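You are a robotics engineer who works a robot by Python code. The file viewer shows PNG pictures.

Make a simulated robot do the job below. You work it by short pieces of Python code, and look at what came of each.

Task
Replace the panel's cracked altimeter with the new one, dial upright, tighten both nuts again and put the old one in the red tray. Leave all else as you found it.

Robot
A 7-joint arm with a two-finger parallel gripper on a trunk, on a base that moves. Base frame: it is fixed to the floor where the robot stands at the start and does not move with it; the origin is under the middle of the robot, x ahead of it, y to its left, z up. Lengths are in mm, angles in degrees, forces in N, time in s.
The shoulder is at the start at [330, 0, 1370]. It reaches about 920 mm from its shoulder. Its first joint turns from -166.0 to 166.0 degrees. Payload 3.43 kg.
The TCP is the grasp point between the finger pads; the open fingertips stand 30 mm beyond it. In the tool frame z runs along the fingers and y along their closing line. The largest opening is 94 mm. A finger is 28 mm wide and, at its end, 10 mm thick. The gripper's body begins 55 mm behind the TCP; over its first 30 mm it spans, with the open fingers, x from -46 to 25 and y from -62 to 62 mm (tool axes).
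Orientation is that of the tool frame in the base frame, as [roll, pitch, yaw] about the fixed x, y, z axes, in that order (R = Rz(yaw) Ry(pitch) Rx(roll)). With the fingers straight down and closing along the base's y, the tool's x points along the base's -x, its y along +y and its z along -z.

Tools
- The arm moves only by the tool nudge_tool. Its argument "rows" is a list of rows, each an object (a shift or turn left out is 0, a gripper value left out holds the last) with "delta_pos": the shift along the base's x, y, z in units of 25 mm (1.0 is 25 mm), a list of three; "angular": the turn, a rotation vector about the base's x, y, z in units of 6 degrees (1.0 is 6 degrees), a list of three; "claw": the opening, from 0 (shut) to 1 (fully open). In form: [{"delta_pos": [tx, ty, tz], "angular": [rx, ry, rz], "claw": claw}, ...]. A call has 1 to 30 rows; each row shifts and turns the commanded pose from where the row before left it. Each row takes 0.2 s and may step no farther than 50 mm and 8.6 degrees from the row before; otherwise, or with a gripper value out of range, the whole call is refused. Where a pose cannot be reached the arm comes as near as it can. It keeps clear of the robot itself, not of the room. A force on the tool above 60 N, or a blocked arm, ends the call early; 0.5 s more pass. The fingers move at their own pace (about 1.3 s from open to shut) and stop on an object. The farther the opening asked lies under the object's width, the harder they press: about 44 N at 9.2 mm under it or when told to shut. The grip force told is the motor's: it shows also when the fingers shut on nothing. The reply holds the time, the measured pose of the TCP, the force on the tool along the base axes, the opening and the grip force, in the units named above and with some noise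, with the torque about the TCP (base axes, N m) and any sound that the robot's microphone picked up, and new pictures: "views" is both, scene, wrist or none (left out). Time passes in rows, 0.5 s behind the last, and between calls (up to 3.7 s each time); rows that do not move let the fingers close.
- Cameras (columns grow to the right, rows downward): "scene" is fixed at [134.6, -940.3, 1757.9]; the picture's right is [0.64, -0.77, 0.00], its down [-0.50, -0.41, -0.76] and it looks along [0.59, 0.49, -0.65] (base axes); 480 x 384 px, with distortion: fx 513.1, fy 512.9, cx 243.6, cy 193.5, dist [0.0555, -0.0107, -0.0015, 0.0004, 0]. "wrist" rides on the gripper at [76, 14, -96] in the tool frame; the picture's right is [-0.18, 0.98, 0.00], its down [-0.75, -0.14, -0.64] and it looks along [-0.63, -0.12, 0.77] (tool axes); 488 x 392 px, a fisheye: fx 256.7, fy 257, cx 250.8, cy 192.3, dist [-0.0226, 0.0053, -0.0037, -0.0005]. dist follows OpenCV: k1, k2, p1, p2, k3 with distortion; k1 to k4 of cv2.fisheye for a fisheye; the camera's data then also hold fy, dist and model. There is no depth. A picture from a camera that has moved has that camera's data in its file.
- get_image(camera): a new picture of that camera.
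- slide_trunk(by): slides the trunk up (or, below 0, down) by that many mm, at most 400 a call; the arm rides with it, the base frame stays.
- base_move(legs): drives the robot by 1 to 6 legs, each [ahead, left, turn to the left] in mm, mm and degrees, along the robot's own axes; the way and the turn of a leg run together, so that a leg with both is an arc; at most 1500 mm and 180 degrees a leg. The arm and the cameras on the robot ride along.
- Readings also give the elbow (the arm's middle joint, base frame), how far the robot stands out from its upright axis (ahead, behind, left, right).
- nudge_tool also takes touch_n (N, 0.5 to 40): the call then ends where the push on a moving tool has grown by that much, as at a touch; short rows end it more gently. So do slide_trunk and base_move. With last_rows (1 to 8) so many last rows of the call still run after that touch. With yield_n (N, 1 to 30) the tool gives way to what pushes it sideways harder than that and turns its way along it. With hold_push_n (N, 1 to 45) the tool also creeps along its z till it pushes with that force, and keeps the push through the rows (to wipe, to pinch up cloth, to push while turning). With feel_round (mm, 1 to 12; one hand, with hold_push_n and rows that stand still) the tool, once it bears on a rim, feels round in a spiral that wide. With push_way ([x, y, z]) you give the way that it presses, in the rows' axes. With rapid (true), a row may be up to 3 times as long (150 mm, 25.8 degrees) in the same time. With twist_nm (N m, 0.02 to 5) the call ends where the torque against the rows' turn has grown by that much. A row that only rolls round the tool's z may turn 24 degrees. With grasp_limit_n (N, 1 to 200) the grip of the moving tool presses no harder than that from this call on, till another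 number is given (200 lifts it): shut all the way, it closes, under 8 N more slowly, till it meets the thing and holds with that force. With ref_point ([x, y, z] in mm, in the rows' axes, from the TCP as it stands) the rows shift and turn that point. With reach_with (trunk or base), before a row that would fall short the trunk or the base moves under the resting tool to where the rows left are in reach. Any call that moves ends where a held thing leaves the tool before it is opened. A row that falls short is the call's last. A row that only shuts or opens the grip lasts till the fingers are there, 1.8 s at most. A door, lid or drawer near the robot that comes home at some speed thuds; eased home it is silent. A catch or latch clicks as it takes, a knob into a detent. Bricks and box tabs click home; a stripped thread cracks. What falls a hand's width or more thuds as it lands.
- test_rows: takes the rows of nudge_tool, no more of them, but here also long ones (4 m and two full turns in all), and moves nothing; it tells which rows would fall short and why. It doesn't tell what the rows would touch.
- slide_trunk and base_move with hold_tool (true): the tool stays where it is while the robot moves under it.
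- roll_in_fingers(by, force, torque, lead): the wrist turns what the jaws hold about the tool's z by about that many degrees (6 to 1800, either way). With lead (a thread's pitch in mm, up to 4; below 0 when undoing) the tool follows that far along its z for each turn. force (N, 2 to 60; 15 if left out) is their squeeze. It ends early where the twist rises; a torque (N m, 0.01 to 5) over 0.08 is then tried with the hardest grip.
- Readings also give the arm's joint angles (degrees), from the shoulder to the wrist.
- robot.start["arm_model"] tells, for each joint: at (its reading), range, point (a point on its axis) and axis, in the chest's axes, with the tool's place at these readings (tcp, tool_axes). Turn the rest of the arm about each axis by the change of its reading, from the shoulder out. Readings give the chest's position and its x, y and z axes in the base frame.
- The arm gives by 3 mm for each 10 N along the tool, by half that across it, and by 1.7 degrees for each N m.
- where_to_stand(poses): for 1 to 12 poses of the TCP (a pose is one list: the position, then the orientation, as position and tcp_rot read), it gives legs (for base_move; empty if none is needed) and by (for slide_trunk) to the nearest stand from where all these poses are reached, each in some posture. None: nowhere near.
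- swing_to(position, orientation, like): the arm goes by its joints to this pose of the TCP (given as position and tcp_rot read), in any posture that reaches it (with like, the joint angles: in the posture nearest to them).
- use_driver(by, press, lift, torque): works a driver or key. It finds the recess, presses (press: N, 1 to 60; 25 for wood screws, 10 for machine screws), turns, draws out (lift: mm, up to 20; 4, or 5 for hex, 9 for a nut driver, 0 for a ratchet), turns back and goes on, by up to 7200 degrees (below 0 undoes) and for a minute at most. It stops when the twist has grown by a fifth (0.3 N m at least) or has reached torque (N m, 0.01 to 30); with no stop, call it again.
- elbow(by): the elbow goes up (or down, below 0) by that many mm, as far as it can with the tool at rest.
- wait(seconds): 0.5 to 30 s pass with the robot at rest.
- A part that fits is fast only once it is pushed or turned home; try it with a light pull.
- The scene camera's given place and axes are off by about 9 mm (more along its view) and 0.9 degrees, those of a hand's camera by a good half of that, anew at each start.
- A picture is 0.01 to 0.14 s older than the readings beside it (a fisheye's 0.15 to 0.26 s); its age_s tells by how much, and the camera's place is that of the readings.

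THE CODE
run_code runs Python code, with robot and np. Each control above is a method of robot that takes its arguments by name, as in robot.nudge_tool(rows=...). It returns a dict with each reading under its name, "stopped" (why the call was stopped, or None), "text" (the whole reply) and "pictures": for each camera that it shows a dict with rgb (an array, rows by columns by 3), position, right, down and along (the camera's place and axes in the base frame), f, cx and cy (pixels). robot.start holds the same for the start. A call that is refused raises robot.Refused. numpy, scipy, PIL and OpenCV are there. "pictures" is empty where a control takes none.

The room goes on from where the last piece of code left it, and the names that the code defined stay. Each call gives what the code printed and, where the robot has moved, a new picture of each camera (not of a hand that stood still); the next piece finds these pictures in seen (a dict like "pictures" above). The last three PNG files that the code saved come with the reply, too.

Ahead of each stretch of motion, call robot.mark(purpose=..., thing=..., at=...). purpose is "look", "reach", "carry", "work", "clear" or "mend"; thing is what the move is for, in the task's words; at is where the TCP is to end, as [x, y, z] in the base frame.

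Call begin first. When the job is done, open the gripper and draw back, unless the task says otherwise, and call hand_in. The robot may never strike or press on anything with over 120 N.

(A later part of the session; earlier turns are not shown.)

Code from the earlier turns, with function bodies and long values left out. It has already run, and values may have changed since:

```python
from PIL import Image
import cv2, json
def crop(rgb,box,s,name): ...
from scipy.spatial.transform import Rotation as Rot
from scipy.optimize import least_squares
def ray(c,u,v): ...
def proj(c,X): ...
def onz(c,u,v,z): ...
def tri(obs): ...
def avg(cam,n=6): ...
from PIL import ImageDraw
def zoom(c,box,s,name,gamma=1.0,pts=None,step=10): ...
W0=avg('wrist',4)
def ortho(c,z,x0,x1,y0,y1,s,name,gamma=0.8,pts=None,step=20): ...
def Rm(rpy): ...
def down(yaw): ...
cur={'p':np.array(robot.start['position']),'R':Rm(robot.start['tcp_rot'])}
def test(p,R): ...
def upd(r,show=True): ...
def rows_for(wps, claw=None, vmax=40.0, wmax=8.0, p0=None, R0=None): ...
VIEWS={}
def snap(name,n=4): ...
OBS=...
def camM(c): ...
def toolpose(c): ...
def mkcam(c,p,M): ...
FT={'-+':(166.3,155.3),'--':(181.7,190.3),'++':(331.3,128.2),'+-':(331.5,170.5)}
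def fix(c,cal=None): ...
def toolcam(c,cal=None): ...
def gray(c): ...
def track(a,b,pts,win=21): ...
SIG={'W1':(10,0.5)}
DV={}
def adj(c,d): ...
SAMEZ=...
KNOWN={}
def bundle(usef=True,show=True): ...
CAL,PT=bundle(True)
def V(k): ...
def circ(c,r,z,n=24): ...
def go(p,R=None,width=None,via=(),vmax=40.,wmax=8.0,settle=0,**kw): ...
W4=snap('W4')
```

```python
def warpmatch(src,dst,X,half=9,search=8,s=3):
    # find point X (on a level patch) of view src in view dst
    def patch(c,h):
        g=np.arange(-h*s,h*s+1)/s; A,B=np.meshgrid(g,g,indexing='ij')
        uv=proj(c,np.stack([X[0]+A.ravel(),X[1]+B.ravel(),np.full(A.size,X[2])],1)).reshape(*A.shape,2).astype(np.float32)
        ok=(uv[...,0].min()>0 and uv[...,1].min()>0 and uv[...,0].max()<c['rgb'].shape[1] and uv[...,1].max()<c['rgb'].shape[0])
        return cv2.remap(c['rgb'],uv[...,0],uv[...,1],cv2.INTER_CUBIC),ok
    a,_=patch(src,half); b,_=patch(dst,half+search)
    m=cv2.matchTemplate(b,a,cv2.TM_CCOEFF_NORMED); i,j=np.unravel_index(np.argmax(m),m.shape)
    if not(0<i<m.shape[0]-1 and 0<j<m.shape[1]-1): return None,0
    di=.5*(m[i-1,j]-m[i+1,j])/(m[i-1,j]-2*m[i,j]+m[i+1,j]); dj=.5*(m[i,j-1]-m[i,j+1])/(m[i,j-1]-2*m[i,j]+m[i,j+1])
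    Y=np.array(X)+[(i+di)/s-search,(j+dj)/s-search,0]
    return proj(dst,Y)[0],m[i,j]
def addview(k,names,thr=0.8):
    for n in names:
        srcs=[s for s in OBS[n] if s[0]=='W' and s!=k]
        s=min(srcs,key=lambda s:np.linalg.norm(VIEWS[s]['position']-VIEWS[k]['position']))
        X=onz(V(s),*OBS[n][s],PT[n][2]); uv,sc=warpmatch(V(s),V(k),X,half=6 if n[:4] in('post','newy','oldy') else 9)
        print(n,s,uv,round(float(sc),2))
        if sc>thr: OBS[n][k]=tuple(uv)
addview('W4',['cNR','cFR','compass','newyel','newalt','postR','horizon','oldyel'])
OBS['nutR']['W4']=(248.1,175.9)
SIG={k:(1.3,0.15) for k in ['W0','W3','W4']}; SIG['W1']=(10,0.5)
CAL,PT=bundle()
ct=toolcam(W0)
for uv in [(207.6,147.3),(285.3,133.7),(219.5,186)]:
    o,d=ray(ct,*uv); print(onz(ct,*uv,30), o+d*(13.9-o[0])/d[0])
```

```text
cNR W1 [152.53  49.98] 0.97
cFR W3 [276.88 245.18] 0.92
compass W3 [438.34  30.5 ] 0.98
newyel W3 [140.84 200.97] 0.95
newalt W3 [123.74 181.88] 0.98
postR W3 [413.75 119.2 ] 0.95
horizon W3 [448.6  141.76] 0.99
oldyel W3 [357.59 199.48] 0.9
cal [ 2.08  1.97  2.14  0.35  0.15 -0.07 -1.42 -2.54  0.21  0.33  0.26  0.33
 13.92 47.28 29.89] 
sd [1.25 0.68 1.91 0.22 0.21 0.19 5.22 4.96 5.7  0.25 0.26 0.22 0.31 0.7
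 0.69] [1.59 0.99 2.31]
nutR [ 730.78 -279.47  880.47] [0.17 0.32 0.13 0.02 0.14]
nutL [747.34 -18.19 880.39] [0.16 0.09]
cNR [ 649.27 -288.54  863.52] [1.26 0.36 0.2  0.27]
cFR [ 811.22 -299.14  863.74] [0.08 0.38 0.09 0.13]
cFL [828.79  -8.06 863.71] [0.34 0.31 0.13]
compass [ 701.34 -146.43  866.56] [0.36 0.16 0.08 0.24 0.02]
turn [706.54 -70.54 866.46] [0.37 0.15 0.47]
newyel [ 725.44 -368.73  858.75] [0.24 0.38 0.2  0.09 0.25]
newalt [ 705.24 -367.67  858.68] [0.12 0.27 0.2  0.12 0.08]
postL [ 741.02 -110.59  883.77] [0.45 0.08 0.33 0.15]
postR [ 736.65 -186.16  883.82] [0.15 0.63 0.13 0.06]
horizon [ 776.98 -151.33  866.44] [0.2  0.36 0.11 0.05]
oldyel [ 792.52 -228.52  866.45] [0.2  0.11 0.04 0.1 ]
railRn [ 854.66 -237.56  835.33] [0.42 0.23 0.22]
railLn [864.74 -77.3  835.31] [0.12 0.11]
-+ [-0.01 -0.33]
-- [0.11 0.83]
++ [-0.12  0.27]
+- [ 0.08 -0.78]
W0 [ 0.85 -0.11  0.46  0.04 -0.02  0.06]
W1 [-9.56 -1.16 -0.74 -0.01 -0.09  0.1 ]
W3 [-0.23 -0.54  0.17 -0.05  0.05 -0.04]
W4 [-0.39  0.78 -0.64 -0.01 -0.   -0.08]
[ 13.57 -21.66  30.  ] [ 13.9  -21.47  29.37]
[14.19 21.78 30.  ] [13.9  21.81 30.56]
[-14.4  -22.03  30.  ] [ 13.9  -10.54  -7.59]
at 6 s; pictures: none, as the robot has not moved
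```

```python
FTS=[(94.1,k,v) for k,v in FT.items()]+[(41.7,'-+',(207.6,147.3)),(41.7,'++',(285.3,133.7))]
def bundle(usef=True,show=True):
    names=[n for n in OBS if n!='cNL' and len(OBS[n])>1]
    vs=sorted(set(k for n in names for k in OBS[n])); ws=[k for k in vs if k[0]!='S']
    X0=np.array([tri([(VIEWS[k],*OBS[n][k]) for k in OBS[n]])[0] if n not in PT else PT[n] for n in names]); o=15+6*len(ws)
    idx={k:[i for i,n in enumerate(names) if k in OBS[n]] for k in vs}; UV={k:np.array([OBS[names[i]][k] for i in idx[k]]) for k in vs}
    def res(x,pr=False):
        cal=x[:12]; f=x[12:15]; D=x[15:o].reshape(-1,6); X=x[o:].reshape(-1,3); cams={k:fix(VIEWS[k],cal) for k in vs}
        r=[cal[:3]/3,cal[3:6]/0.35,cal[6:9]/7,cal[9:12]/0.6,(f-[14,0.5,30])/[1.0,2.0,0.3]]
        for k,d in zip(ws,D):
            cams[k]=adj(cams[k],d); s=SIG.get(k,(1.0,0.12)); r+=[d[:3]/s[0],d[3:]/s[1]]
        XX=dict(zip(names,X))
        for g in SAMEZ:
            z=np.array([XX[n][2] for n in g if n in XX]); r.append((z-z.mean())/0.3)
        for n,(v,s) in KNOWN.items(): r.append((XX[n]-v)/s)
        for k in vs: r.append(((proj(cams[k],X[idx[k]])-UV[k])/0.35).ravel())
        if pr:
            for n,P in zip(names,X): print(n,P,np.round([np.linalg.norm(proj(cams[k],P)[0]-OBS[n][k]) for k in OBS[n]],2))
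        ct=toolcam(W0,cal)
        for w,k,uv in FTS:
            e=proj(ct,[f[0]*(1 if k[1]=='+' else -1),(w/2+f[1])*(1 if k[0]=='+' else -1),f[2]])[0]-uv; r.append(e/0.5)
            if pr: print(k,e)
        for k,d in zip(ws,D):
            if pr: print(k,d)
            DV[k]=d
        return np.concatenate(r)
    s=least_squares(res,np.concatenate([CAL,[14,1,30],np.zeros(6*len(ws)),X0.ravel()]),loss='soft_l1',f_scale=2)
    sd=np.sqrt(np.diag(np.linalg.inv(s.jac.T@s.jac)))
    print('cal',s.x[:15],'\nsd',sd[:15],sd[o:o+3]); res(s.x,show)
    return s.x[:12],dict(zip(names,s.x[o:].reshape(-1,3)))
KNOWN['cNR']=(np.array([650,-288,867.5]),np.array([1e3,1e3,1.0]))
CAL,PT=bundle()
ct=toolcam(W0)
print('nut in tool',onz(ct,248.1,175.9,30-(PT['nutR'][2]-PT['cNR'][2])))
```

```text
cal [ 3.86  2.16 -0.68  0.29  0.16 -0.07 -1.59 -1.69  0.48  0.41  0.27  0.34
 14.22  1.33 29.97] 
sd [0.75 0.61 1.   0.2  0.21 0.17 5.15 4.77 5.65 0.24 0.26 0.21 0.23 0.31
 0.3 ] [1.14 0.9  1.07]
nutR [ 728.78 -278.89  883.91] [0.15 0.31 0.13 0.02 0.14]
nutL [745.46 -17.88 883.84] [0.14 0.08]
cNR [ 647.47 -287.9   867.08] [1.34 0.35 0.21 0.25]
cFR [ 808.96 -298.48  867.28] [0.08 0.37 0.09 0.12]
cFL [826.75  -7.82 867.25] [0.34 0.3  0.11]
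compass [ 699.44 -146.1   870.08] [0.34 0.17 0.07 0.24 0.01]
turn [704.67 -70.26 869.99] [0.38 0.14 0.46]
newyel [ 723.46 -367.92  862.13] [0.23 0.37 0.2  0.09 0.24]
newalt [ 703.31 -366.87  862.06] [0.11 0.28 0.2  0.13 0.07]
postL [ 739.07 -110.28  887.24] [0.44 0.09 0.34 0.15]
postR [ 734.68 -185.78  887.29] [0.14 0.64 0.14 0.06]
horizon [ 774.94 -150.99  869.97] [0.2  0.36 0.12 0.04]
oldyel [ 790.38 -228.05  869.98] [0.2  0.12 0.04 0.1 ]
railRn [ 852.3  -237.04  838.99] [0.42 0.22 0.22]
railLn [862.53 -77.06 838.96] [0.12 0.11]
-+ [ 0.04 -0.31]
-- [0.14 0.82]
++ [-0.06  0.21]
+- [ 0.14 -0.89]
-+ [-0.15 -0.44]
++ [-0.04  0.52]
W0 [ 1.2   0.14  0.49  0.03 -0.03  0.07]
W1 [-9.56 -1.25 -0.63  0.01 -0.08  0.1 ]
W3 [-0.3  -0.47  0.46 -0.05  0.05 -0.04]
W4 [-0.6   0.4  -0.25 -0.02  0.   -0.08]
nut in tool [ 1.85 -0.74 13.17]
at 6 s; pictures: none, as the robot has not moved
```

```python
cmd={'p':np.array([731.5,-278.4,897.4]),'R':down(-18.6)}
def go(p,R=None,width=None,via=(),vmax=40.,wmax=8.0,settle=0,**kw):
    R=cmd['R'] if R is None else R
    rows=rows_for(list(via)+[(p,R)],None if width is None else min(1,width/94.),vmax,wmax,cmd['p'],cmd['R'])+[{'delta_pos':[0,0,0]}]*settle
    r=upd(robot.nudge_tool(rows=rows,**kw))
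    if r['stopped'] is None: cmd['p']=np.array(p,float); cmd['R']=R
    else: resync()
    return r
def est():
    c=robot.get_image(camera='wrist')['pictures']['wrist']; p,R=toolpose(c)
    return (p+cur['p'])/2, Rot.concatenate([R,cur['R']]).mean()
def resync():
    cmd['p'],cmd['R']=est(); print('resync',cmd['p'],cmd['R'].as_euler('xyz',degrees=True))
def grip(width,settle=2,**kw):
    return upd(robot.nudge_tool(rows=[{'claw':width/94.}]+[{'delta_pos':[0,0,0]}]*settle,**kw))
def yaw(R): 
    v=R.apply([0,1,0]); return np.degrees(np.arctan2(-v[0],v[1]))
robot.mark(purpose='reach',thing='right nut',at=[729.8,-278.7,900])
go([729.8,-278.7,900.2])
r=grip(0,grasp_limit_n=30)
W5=snap('W5'); print(toolpose(W5)[0])
zoom(W5,(190,110,310,210),9,'b.png',0.7,step=5)
```

```text
stopped: None | p [730.4, -278.4, 899.2] rot [-179.9, -0.2, 161.4] F [-1.0, -0.4, 0.7] T [0.02, -0.03, 0.03] w 41.7 ff 0.1 q [86.0, 59.9, -93.9, 109.6, 60.2, -96.6, 41.5] [("joints allow a turn about the tool's z of", [140.0, -220.0])]
stopped: None | p [730.7, -278.5, 899.5] rot [-179.9, -0.2, 161.5] F [-0.6, -0.3, 0.7] T [0.04, -0.02, -0.02] w 28.1 ff 26.5 q [86.0, 59.9, -93.9, 109.6, 60.3, -96.6, 41.4] [('mean force', [-0.24, 0.25, 0.43]), ("joints allow a turn about the tool's z of", [140.0, -220.0])]
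[ 730.23 -277.9   899.27]
at 8 s; pictures: scene, wrist, b.png
```

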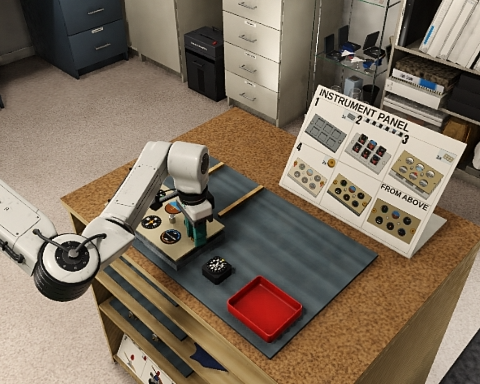

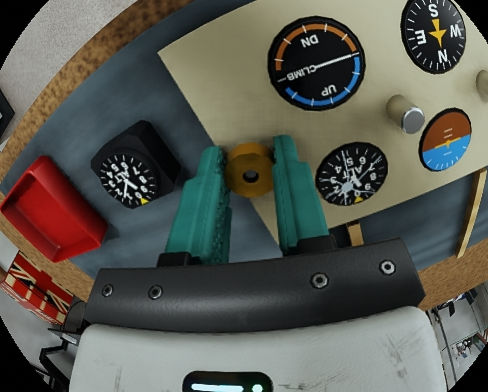

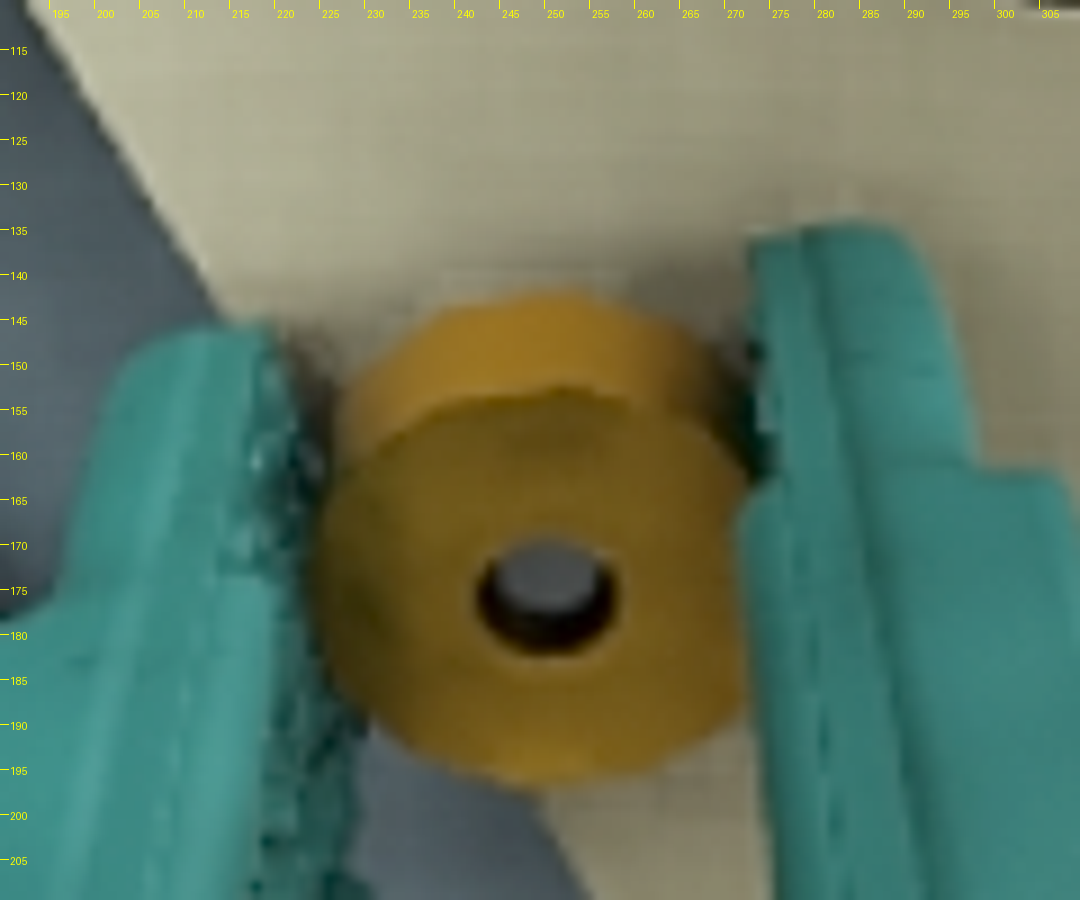

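```python
robot.mark(purpose='work',thing='right nut',at=[729.8,-278.7,908])
r=go(cmd['p']+[0,0,0.25],down(-18.6+60),wmax=12,settle=2,grasp_limit_n=40)
print(r['text'])
W6=snap('W6'); print(toolpose(W6)[0])
zoom(W6,(190,110,310,210),9,'b.png',0.7,step=5)
```

```text
stopped: None | p [730.4, -279.8, 899.9] rot [-179.8, -0.2, -138.5] F [1.5, -2.1, 0.6] T [0.03, 0.03, -0.03] w 28.1 ff 43.0 q [85.6, 68.5, -100.8, 110.0, 66.0, -87.9, -14.6] [('mean force', [1.99, -2.23, 1.08]), ("joints allow a turn about the tool's z of", [200.0, -160.0])]
clock: 10.2
position: [730.4, -279.8, 899.9]
tcp_rot: [-179.8, -0.2, -138.5]
ft_force: [1.5, -2.1, 0.6]
mean force: [1.99, -2.23, 1.08]
ft_torque: [0.03, 0.03, -0.03]
gripper_width: 28.1
finger_force: 43.0
joint angles: [85.6, 68.5, -100.8, 110.0, 66.0, -87.9, -14.6]
elbow: [390.5, -338.2, 1134.1]
joints allow a turn about the tool's z of: [200.0, -160.0]
trunk travel left (down, up): [-470.0, 140.0]
robot x, y, heading: [3.9, -0.0, -0.1]
stands out: [781.0, 450.0, 290.0, 419.0]
chest position: [331.2, -0.5, 1275.8]
chest axes: [[1.0, 0.0, -0.0002], [0.0, 1.0, 0.0001], [0.0002, -0.0001, 1.0]]
[ 730.76 -279.17  900.37]
at 10 s; pictures: scene, wrist, b.png
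```

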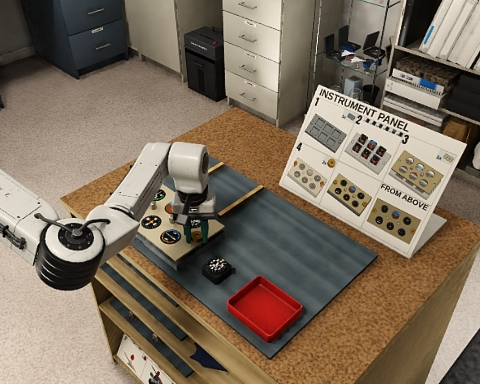

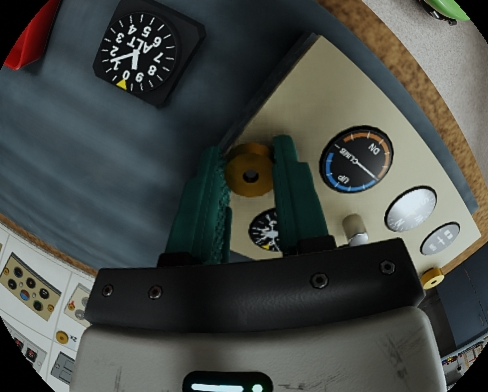

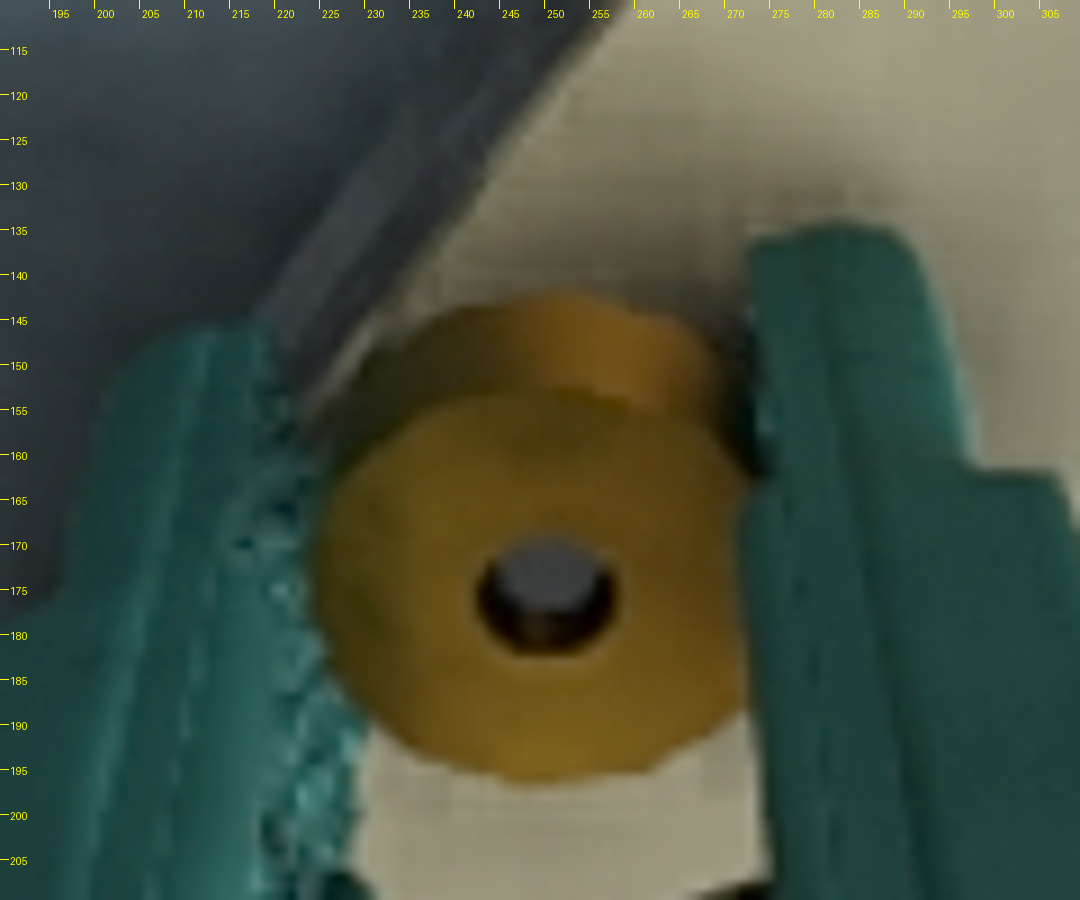

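```python
r=go(cmd['p']+[0.4,-0.2,0.6],down(-18.6+180),wmax=8,settle=3)
W7=snap('W7'); print(toolpose(W7)[0])
def pair(cs,box,s,name,gamma=0.6,step=5):
    ims=[]
    for c in cs:
        zoom(c,box,s,'/tmp/t.png',gamma,step=step); ims.append(Image.open('/tmp/t.png').copy())
    im=Image.new('RGB',(sum(i.width for i in ims),ims[0].height)); x=0
    for i in ims: im.paste(i,(x,0)); x+=i.width
    im.save(name)
pair([W5,W6,W7],(235,160,265,190),14,'b.png')
```

```text
stopped: None | p [730.2, -279.1, 901.8] rot [-179.8, -0.5, -18.5] F [4.7, -0.6, 1.6] T [0.0, 0.05, -0.02] w 28.1 ff 43.5 q [82.8, 81.6, -111.1, 110.7, 73.8, -73.2, -129.7] [('mean force', [4.51, -0.8, 1.44]), ("joints allow a turn about the tool's z of", [320.0, -40.0])]
[ 732.33 -280.86  899.71]
at 14 s; pictures: scene, wrist, t.png, b.png
```

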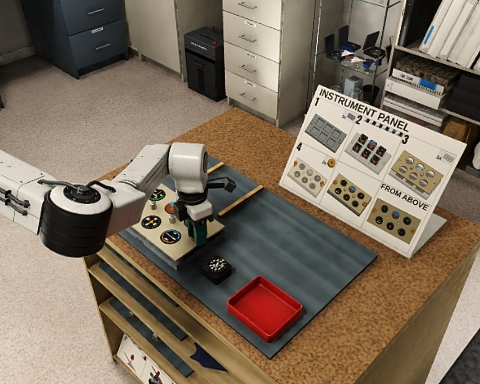

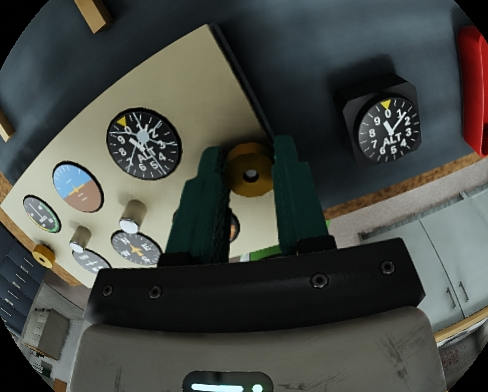

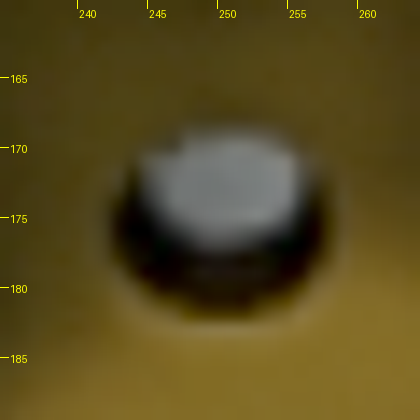

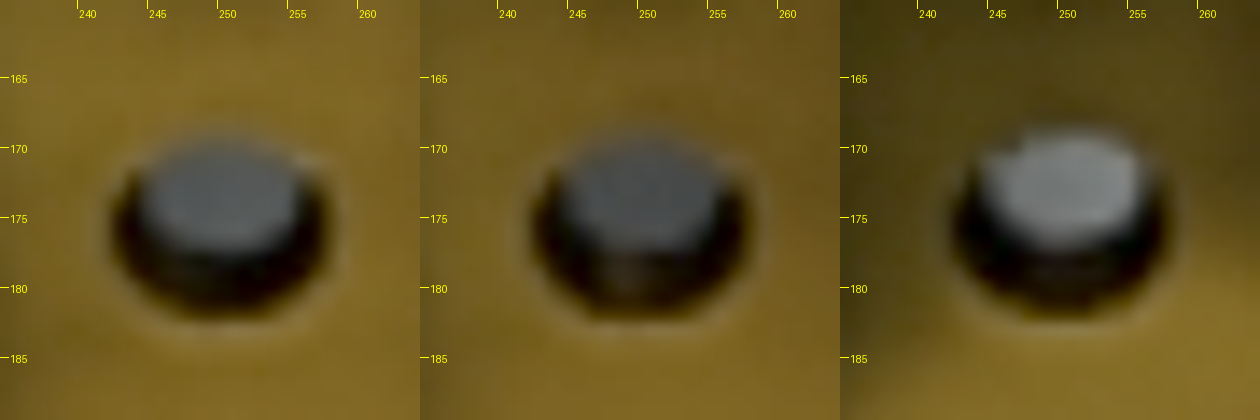

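```python
r=robot.roll_in_fingers(by=-720,force=20,lead=-2); upd(r,False); print(r['text'])
resync()
W8=snap('W8'); print(toolpose(W8)[0])
def zoomim(c,box,s,gamma=0.7,pts=None,step=5):
    rgb=c['rgb']; a=(255*(rgb/255.)**gamma).astype(np.uint8)
    im=Image.fromarray(a).crop(box); im=im.resize((im.width*s,im.height*s),Image.BICUBIC); d=ImageDraw.Draw(im)
    for u in range((box[0]//step+1)*step,box[2],step):
        x=(u-box[0]+.5)*s; d.line([x,0,x,8],fill=(255,255,0)); d.text((x+2,8),str(u),fill=(255,255,0))
    for v in range((box[1]//step+1)*step,box[3],step):
        y=(v-box[1]+.5)*s; d.line([0,y,8,y],fill=(255,255,0)); d.text((10,y-4),str(v),fill=(255,255,0))
    if pts is not None:
        for u,v in pts:
            x=(u-box[0]+.5)*s;y=(v-box[1]+.5)*s; d.ellipse([x-1.5,y-1.5,x+1.5,y+1.5],fill=(255,0,255))
    return im
def cat(ims,name):
    im=Image.new('RGB',(sum(i.width for i in ims),max(i.height for i in ims))); x=0
    for i in ims: im.paste(i,(x,0)); x+=i.width
    im.save(name)
def pair(cs,box,s,name,gamma=0.6,step=5): cat([zoomim(c,box,s,gamma,step=step) for c in cs],name)
pair([W5,W8],(205,125,295,205),8,'b.png')
```

```text
clock: 45.9
position: [731.3, -277.2, 907.4]
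tcp_rot: [-179.7, -0.4, -18.5]
ft_force: [0.9, -0.2, 0.0]
mean force: [-0.48, -0.14, -2.14]
ft_torque: [-0.01, -0.02, -0.02]
gripper_width: 44.4
finger_force: 0.0
joint angles: [86.1, 65.6, -97.7, 110.4, 64.5, -91.1, -135.9]
elbow: [391.3, -336.0, 1120.4]
trunk travel left (down, up): [-471.0, 139.0]
robot x, y, heading: [3.9, -0.0, -0.1]
stands out: [826.0, 450.0, 290.0, 413.0]
chest position: [331.1, -0.4, 1276.2]
chest axes: [[1.0, 0.0, -0.0002], [0.0, 1.0, 0.0001], [0.0002, -0.0001, 1.0]]
fingers rolled: -720.0
strokes: 5
resync [ 730.82 -278.77  907.01] [-179.68   -0.41  -18.5 ]
[ 730.35 -280.34  906.62]
at 46 s; pictures: scene, wrist, b.png
```

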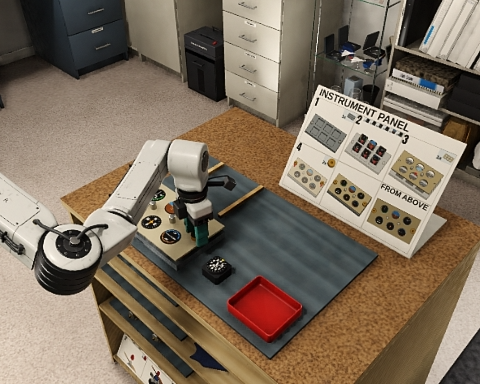

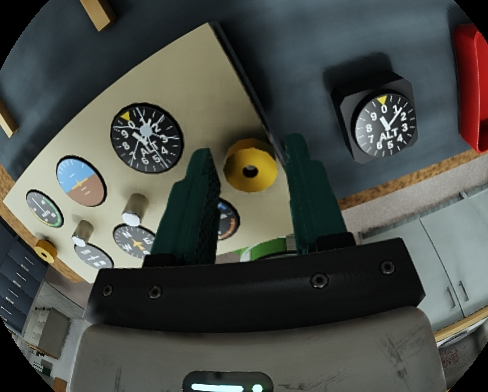

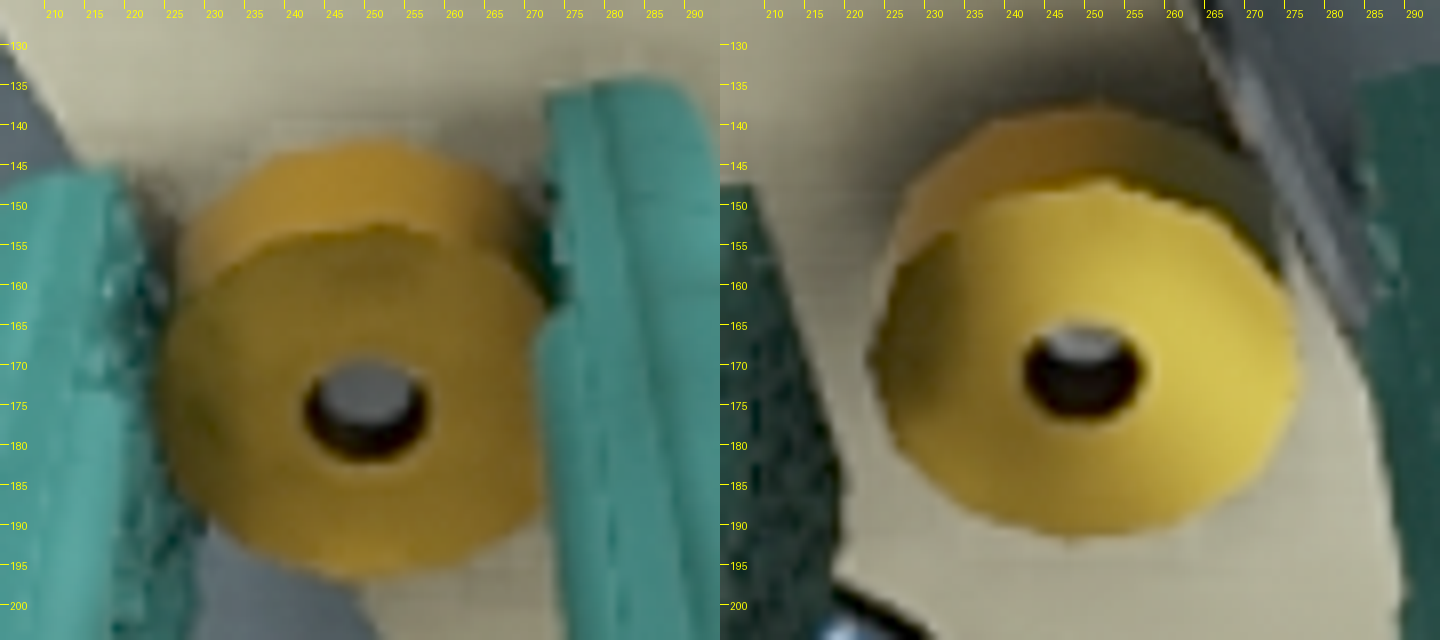

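```python
go(cmd['p']+[0,0,-4.2],down(161.4),width=37)
r=robot.roll_in_fingers(by=-1800,force=20,lead=-1); upd(r,False); print(r['text'])
resync()
W9=snap('W9'); print(toolpose(W9)[0])
pair([W5,W9],(205,125,295,205),8,'b.png')
```

```text
stopped: None | p [729.8, -277.4, 901.8] rot [179.9, -0.1, -18.4] F [1.0, -0.5, -0.4] T [-0.01, 0.02, -0.02] w 36.4 ff 0.1 q [86.0, 65.5, -98.3, 110.1, 64.1, -91.1, -135.8] [("joints allow a turn about the tool's z of", [320.0, -40.0])]
clock: 72.6
position: [730.5, -277.7, 907.2]
tcp_rot: [179.8, -0.2, 1.6]
ft_force: [0.3, -0.1, -0.4]
ft_torque: [0.02, 0.0, 0.01]
gripper_width: 28.3
finger_force: 16.8
joint angles: [86.0, 64.3, -96.6, 110.6, 63.3, -93.0, -156.3]
elbow: [386.1, -329.5, 1111.5]
trunk travel left (down, up): [-471.0, 139.0]
robot x, y, heading: [3.9, -0.0, -0.1]
stands out: [835.0, 450.0, 290.0, 410.0]
chest position: [331.1, -0.4, 1276.1]
chest axes: [[1.0, 0.0, -0.0002], [0.0, 1.0, 0.0001], [0.0002, -0.0001, 1.0]]
fingers rolled: -560.0
strokes: 4
stopped: it has come off its thread and is still held
resync [ 731.11 -278.76  907.72] [179.77  -0.33   1.58]
[ 731.72 -279.82  908.24]
at 73 s; pictures: scene, wrist, b.png
```

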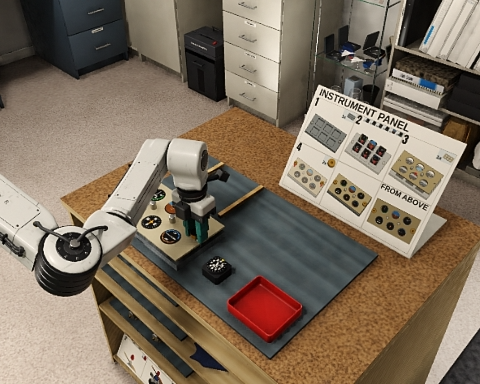

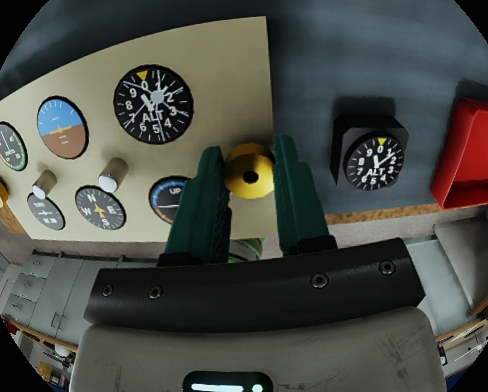

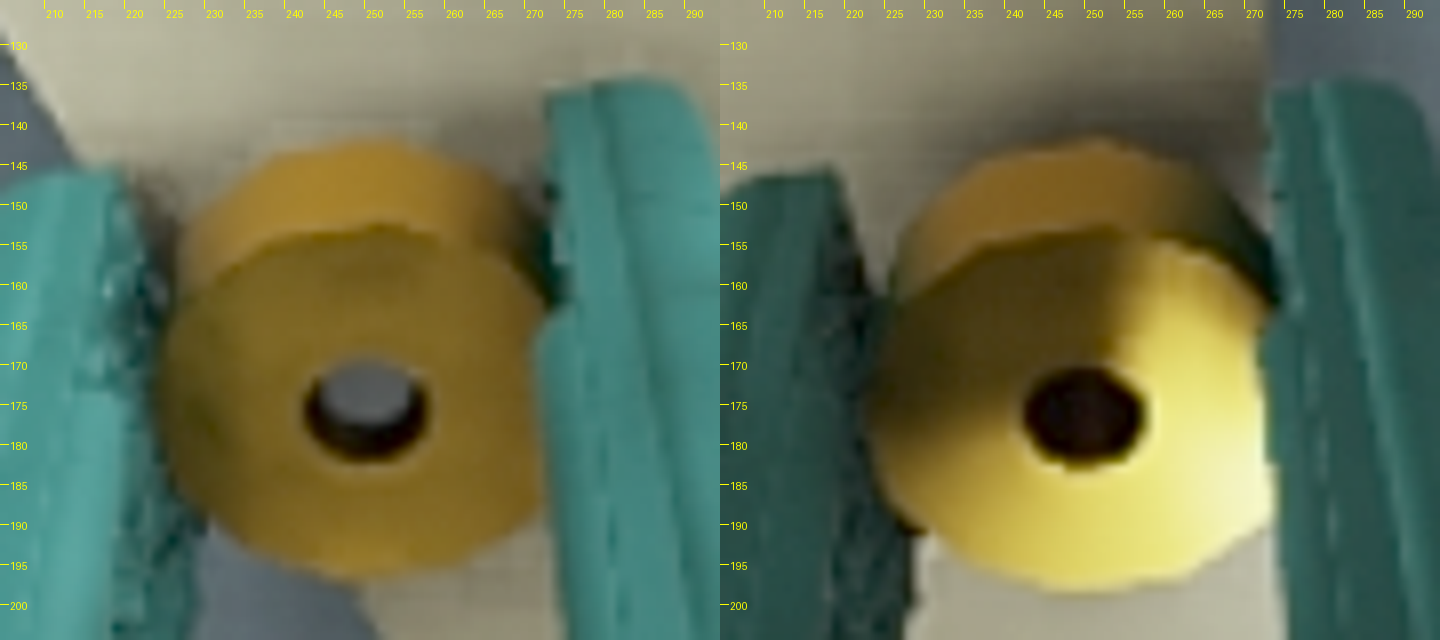

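```python
addview('W6',['cNR','newyel','newalt','nutL'])
addview('W8',['cFR','newyel','newalt','postR','postL','horizon','oldyel','railRn','nutL'],0.75)
addview('W9',['cFR','newyel','newalt','postR','postL','horizon','oldyel','compass'],0.75)
FTS+=[(28.1,'-+',(219.2,145.3)),(28.1,'++',(272.4,136))]
CAL,PT=bundle()
zoom(W9,(320,100,420,200),10,'a.png',0.5,step=5)
zoom(W6,(85,0,215,115),8,'b.png',0.5,step=5)
```

```text
cNR W4 [321.46  34.16] 0.95
newyel W3 [121.99  84.01] 0.93
newalt W3 [134.86  53.76] 0.95
nutL W1 [433.37 281.11] 0.78
cFR W3 [206.57  20.65] 0.98
newyel W6 [381.65  99.34] 0.78
newalt W6 [387.02 126.54] 0.94
postR W3 None 0.0
postL W3 [ 77.53 238.68] 0.81
horizon W3 [ 78.95 183.27] 0.99
oldyel W3 [125.13 114.62] 0.74
railRn W3 [104.47  26.36] 0.96
nutL W1 [ 44.63 254.62] 0.75
cFR W8 [264.84  14.53] 0.97
newyel W8 [381.26 140.34] 0.95
newalt W8 [376.47 164.69] 0.96
postR W3 None 0.0
postL W8 [ 38.35 188.96] 0.97
horizon W8 [ 59.41 129.65] 0.99
oldyel W3 [142.13  73.18] 0.72
compass W3 [ 98.79 209.99] 0.96
cal [ 3.46  1.9   0.36  0.21  0.05 -0.03 -2.11 -3.79  0.09  0.48  0.21  0.3
 14.08  1.02 29.93] 
sd [0.51 0.33 0.72 0.09 0.13 0.16 5.   4.45 5.47 0.22 0.25 0.19 0.22 0.2
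 0.3 ] [0.6  0.55 0.85]
nutR [ 730.6  -279.32  883.39] [0.04 0.16 0.17 0.09 0.06]
nutL [747.45 -17.67 883.47] [0.19 0.45 0.29]
cNR [ 649.23 -288.15  866.68] [1.68 0.36 0.27 0.22 0.04]
cFR [ 810.64 -299.05  867.01] [0.17 0.3  0.24 0.21 0.17 0.1 ]
cFL [829.32  -7.53 866.89] [0.23 0.24 0.11]
compass [ 701.49 -146.02  869.18] [0.29 0.33 0.01 0.06 0.16 0.14]
turn [707.   -69.62 869.05] [0.34 0.13 0.49]
newyel [ 725.37 -368.62  861.12] [0.26 0.38 0.31 0.14 0.23 0.08 0.04 0.07]
newalt [ 705.23 -367.47  861.07] [0.07 0.38 0.17 0.13 0.14 0.17 0.01 0.06]
postL [ 742.71 -108.26  884.39] [0.28 0.55 0.39 0.51 0.35 0.21]
postR [ 737.84 -185.12  884.7 ] [0.44 0.85 0.06 0.22]
horizon [ 777.54 -150.83  869.01] [0.14 0.4  0.22 0.08 0.04 0.17]
oldyel [ 792.83 -228.4   869.08] [0.14 0.2  0.04 0.07]
railRn [ 853.98 -237.5   839.37] [0.43 0.36 0.24 0.17]
railLn [864.57 -77.72 839.34] [0.19 0.17]
-+ [-0.07 -0.11]
-- [0.05 0.87]
++ [-0.02  0.15]
+- [ 0.19 -1.1 ]
-+ [ 0.07 -0.36]
++ [-0.32  0.57]
-+ [ 0.01 -0.47]
++ [0.3  0.05]
W0 [ 1.29 -0.05  0.77 -0.02 -0.05  0.07]
W1 [-8.   -1.51  0.53  0.    0.06  0.06]
W3 [ 0.83 -0.8   0.87 -0.04  0.01 -0.07]
W4 [ 0.52  0.26  0.16  0.   -0.03 -0.07]
W6 [-0.73 -0.83 -0.12 -0.03  0.02 -0.03]
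W8 [ 0.16  0.47 -0.11  0.01  0.01 -0.  ]
W9 [-0.88  0.77 -0.04  0.01  0.03  0.02]
at 73 s; pictures: a.png, b.png
```

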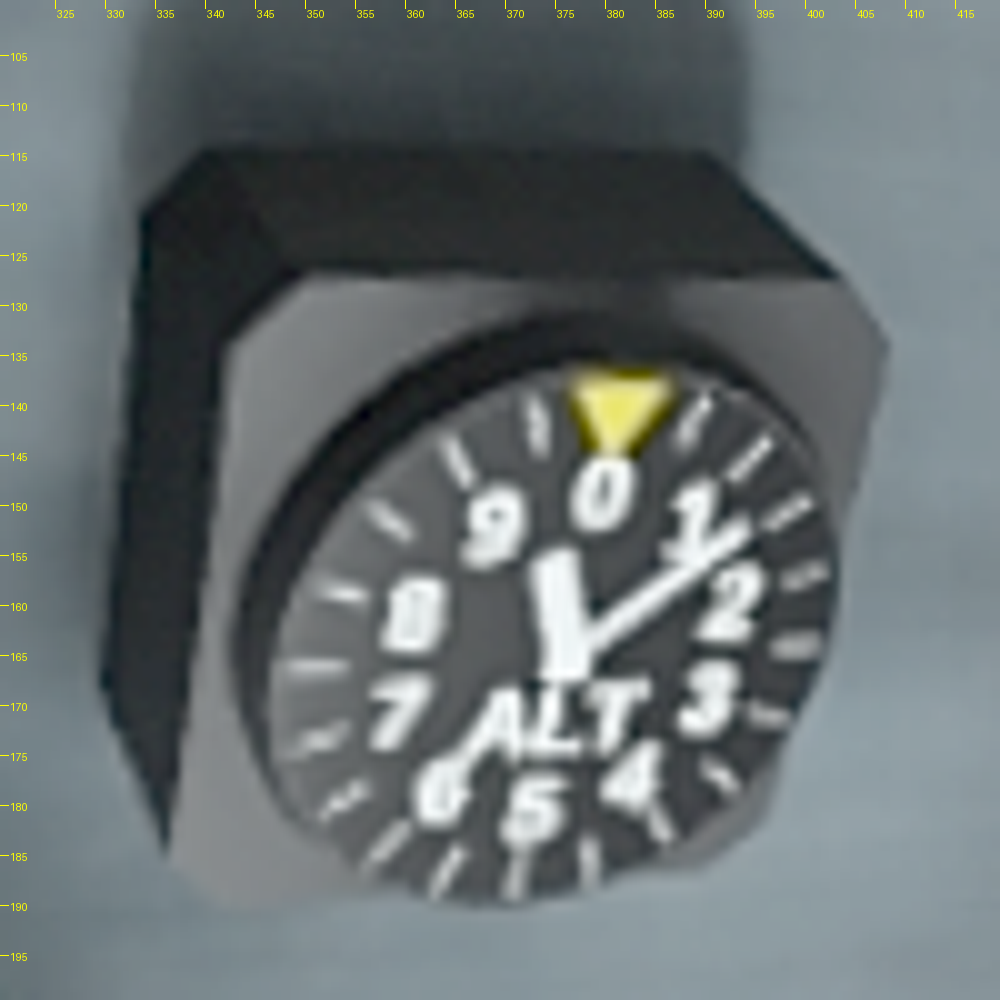

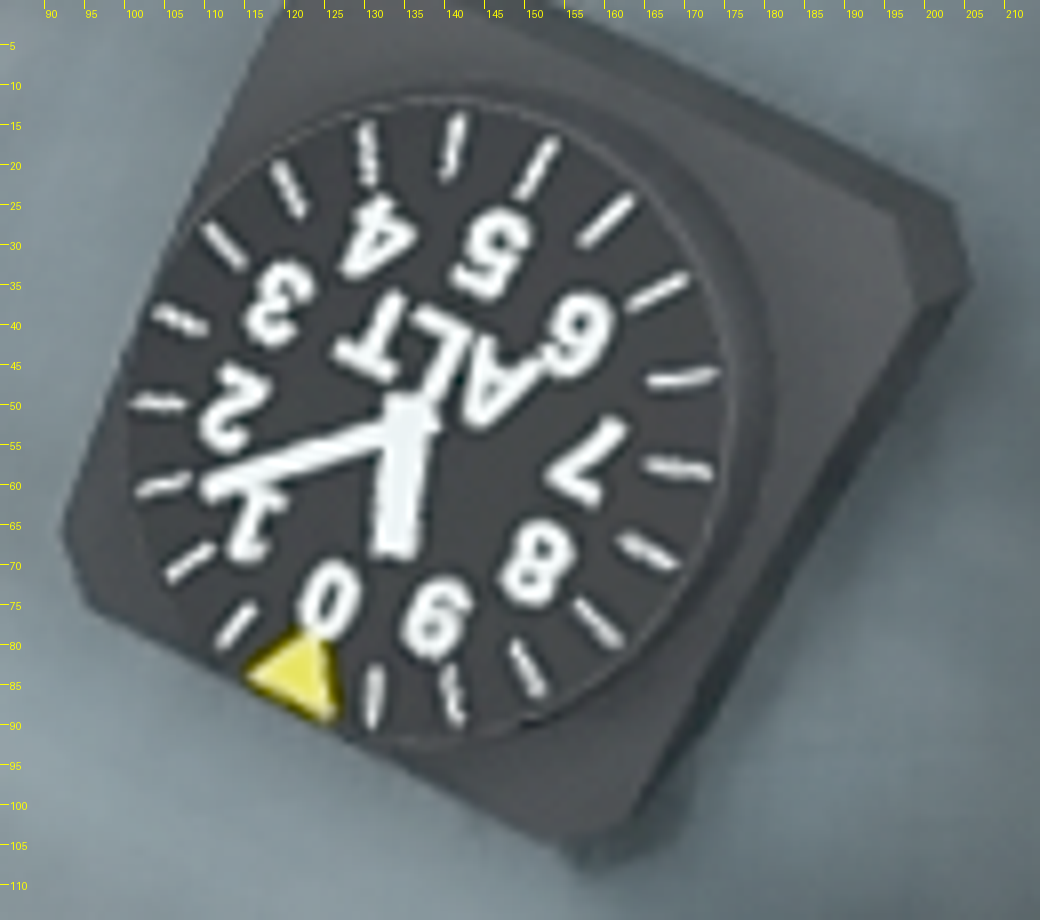

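```python
def octa(x):
    cx,cy,ya,h,c,z1,z0=x
    loc={'FL':(h,h-c),'FR':(h,-h+c),'RF':(h-c,-h),'RN':(-h+c,-h),'NR':(-h,-h+c),'NL':(-h,h-c),'LN':(-h+c,h),'LF':(h-c,h)}
    R=Rot.from_euler('z',ya,degrees=True); out={}
    for k,v in loc.items():
        p=R.apply([*v,0])+[cx,cy,0]; out['t'+k]=p+[0,0,z1]; out['b'+k]=p+[0,0,z0]
    return out
AO=[('W9','tFL',(349.7,126.8)),('W9','tFR',(403.3,127.3)),('W9','tRF',(408.3,134)),('W9','tLF',(342,134.3)),('W9','tLN',(336,185.3)),('W9','bFL',(339.7,114.5)),('W9','bFR',(390.3,114.7)),('W9','bLF',(333.4,120.8)),('W9','bLN',(329.3,168)),
('W6','tNL',(196.3,26.5)),('W6','tLN',(199.3,37.3)),('W6','bNL',(203.7,24.3)),('W6','bLN',(206.2,34.3)),('W6','tLF',(163.3,101.3)),('W6','tFL',(153.3,104.8)),('W6','tFR',(95.3,75)),('W6','tRF',(91.8,66)),
('W3','bNL',(148.2,61.4)),('W3','bLN',(155.8,65.5)),('W3','bLF',(171.5,113.7)),('W3','tLN',(145,72.7)),('W3','tRN',(87.8,95))]
VV={k:V(k) for k in ['W3','W6','W9']}
s=least_squares(lambda x:np.concatenate([proj(VV[k],octa(x)[n])[0]-uv for k,n,uv in AO]),[705,-367,-3,26,4,855,830])
print(s.x,np.abs(s.fun).max(),s.fun.std()); NEW=s.x.copy()
ortho(V('W1'),830,600,1060,-640,60,1.8,'a.png',step=50)
```

```text
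[ 704.75 -367.49   -3.51   27.11    5.01  853.6   830.48] 0.7976134479242205 0.3407052237279821
at 73 s; pictures: a.png
```

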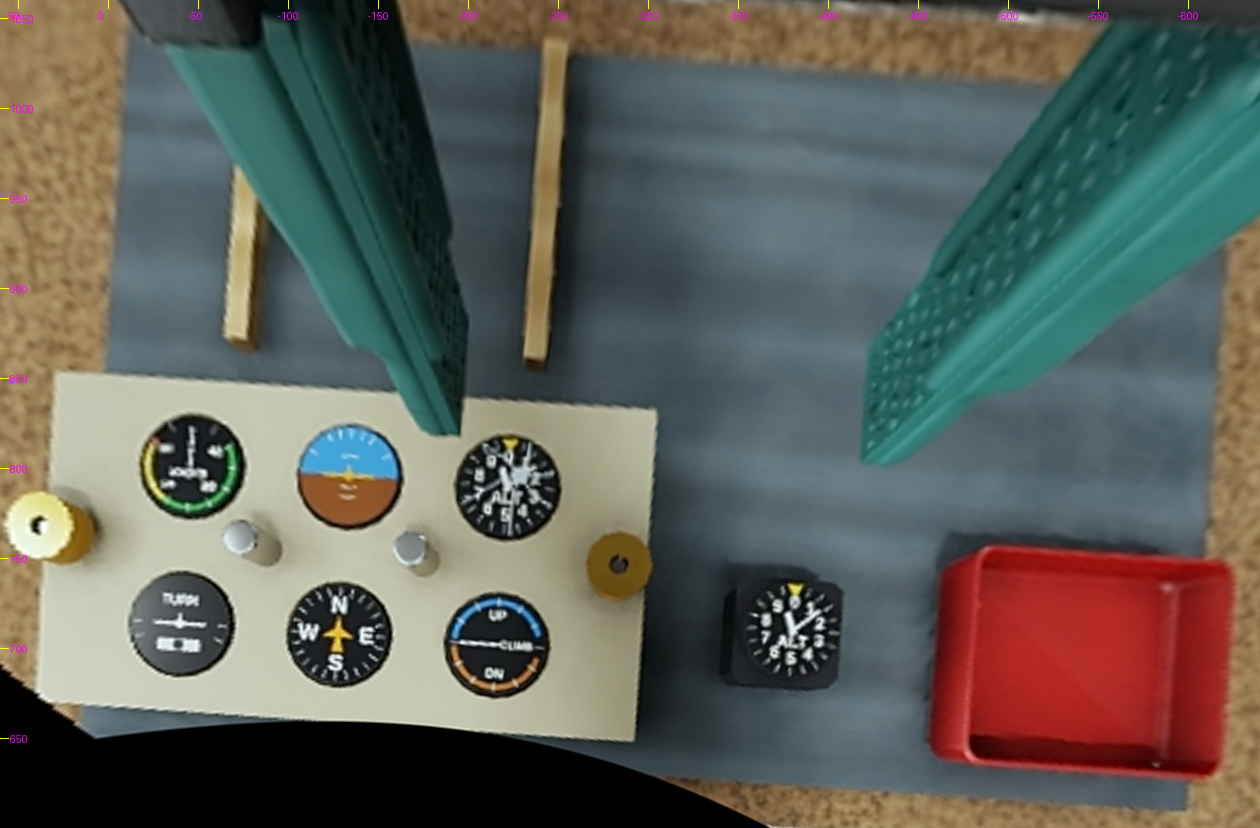

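```python
robot.mark(purpose='carry',thing='right nut',at=[805,-435,862])
p=cmd['p'].copy()
rows=rows_for([(p+[0,0,22],cmd['R'])],None,11,8,p,cmd['R'])+rows_for([([780,-385,925],down(130)),([805,-435,872],down(101.4))],None,30,8.3,p+[0,0,22],cmd['R'])
r=upd(robot.nudge_tool(rows=rows)); cmd['p']=np.array([805,-435,872.]); cmd['R']=down(101.4)
r=go([805,-435,859],vmax=2.5,touch_n=2.5)
W10=snap('W10')
pair([W9,W10],(205,125,295,205),8,'b.png')
```

```text
stopped: stopped in row 4: the held thing left the tool; the commanded pose is now the measured one | p [735.1, -284.8, 929.8] rot [179.7, -0.3, -1.3] F [0.0, 0.7, -0.1] T [0.0, 0.0, -0.02] w 0.0 ff 34.2 q [85.6, 65.6, -93.8, 110.9, 65.5, -95.0, -153.7] [("joints allow a turn about the tool's z of", [340.0, -20.0]), ('stopped in row 4', 'the held thing left the tool; the commanded pose is now the measured one')]
stopped: stopped in row 7: the force on the tool changed by as much as was asked; the commanded pose now lies on the row's line, as far along as the tool got | p [736.3, -285.4, 918.9] rot [179.7, -0.3, -1.2] F [-0.2, 0.3, 1.6] T [0.02, 0.02, 0.01] w 0.0 ff 33.7 q [85.6, 64.9, -94.8, 110.0, 64.4, -94.1, -154.1] [("joints allow a turn about the tool's z of", [340.0, -20.0]), ('stopped in row 7', "the force on the tool changed by as much as was asked; the commanded pose now lies on the row's line, as far along as the tool got")]
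resync [ 735.67 -285.54  919.17] [179.72  -0.3   -1.3 ]
at 76 s; pictures: scene, wrist, b.png
```

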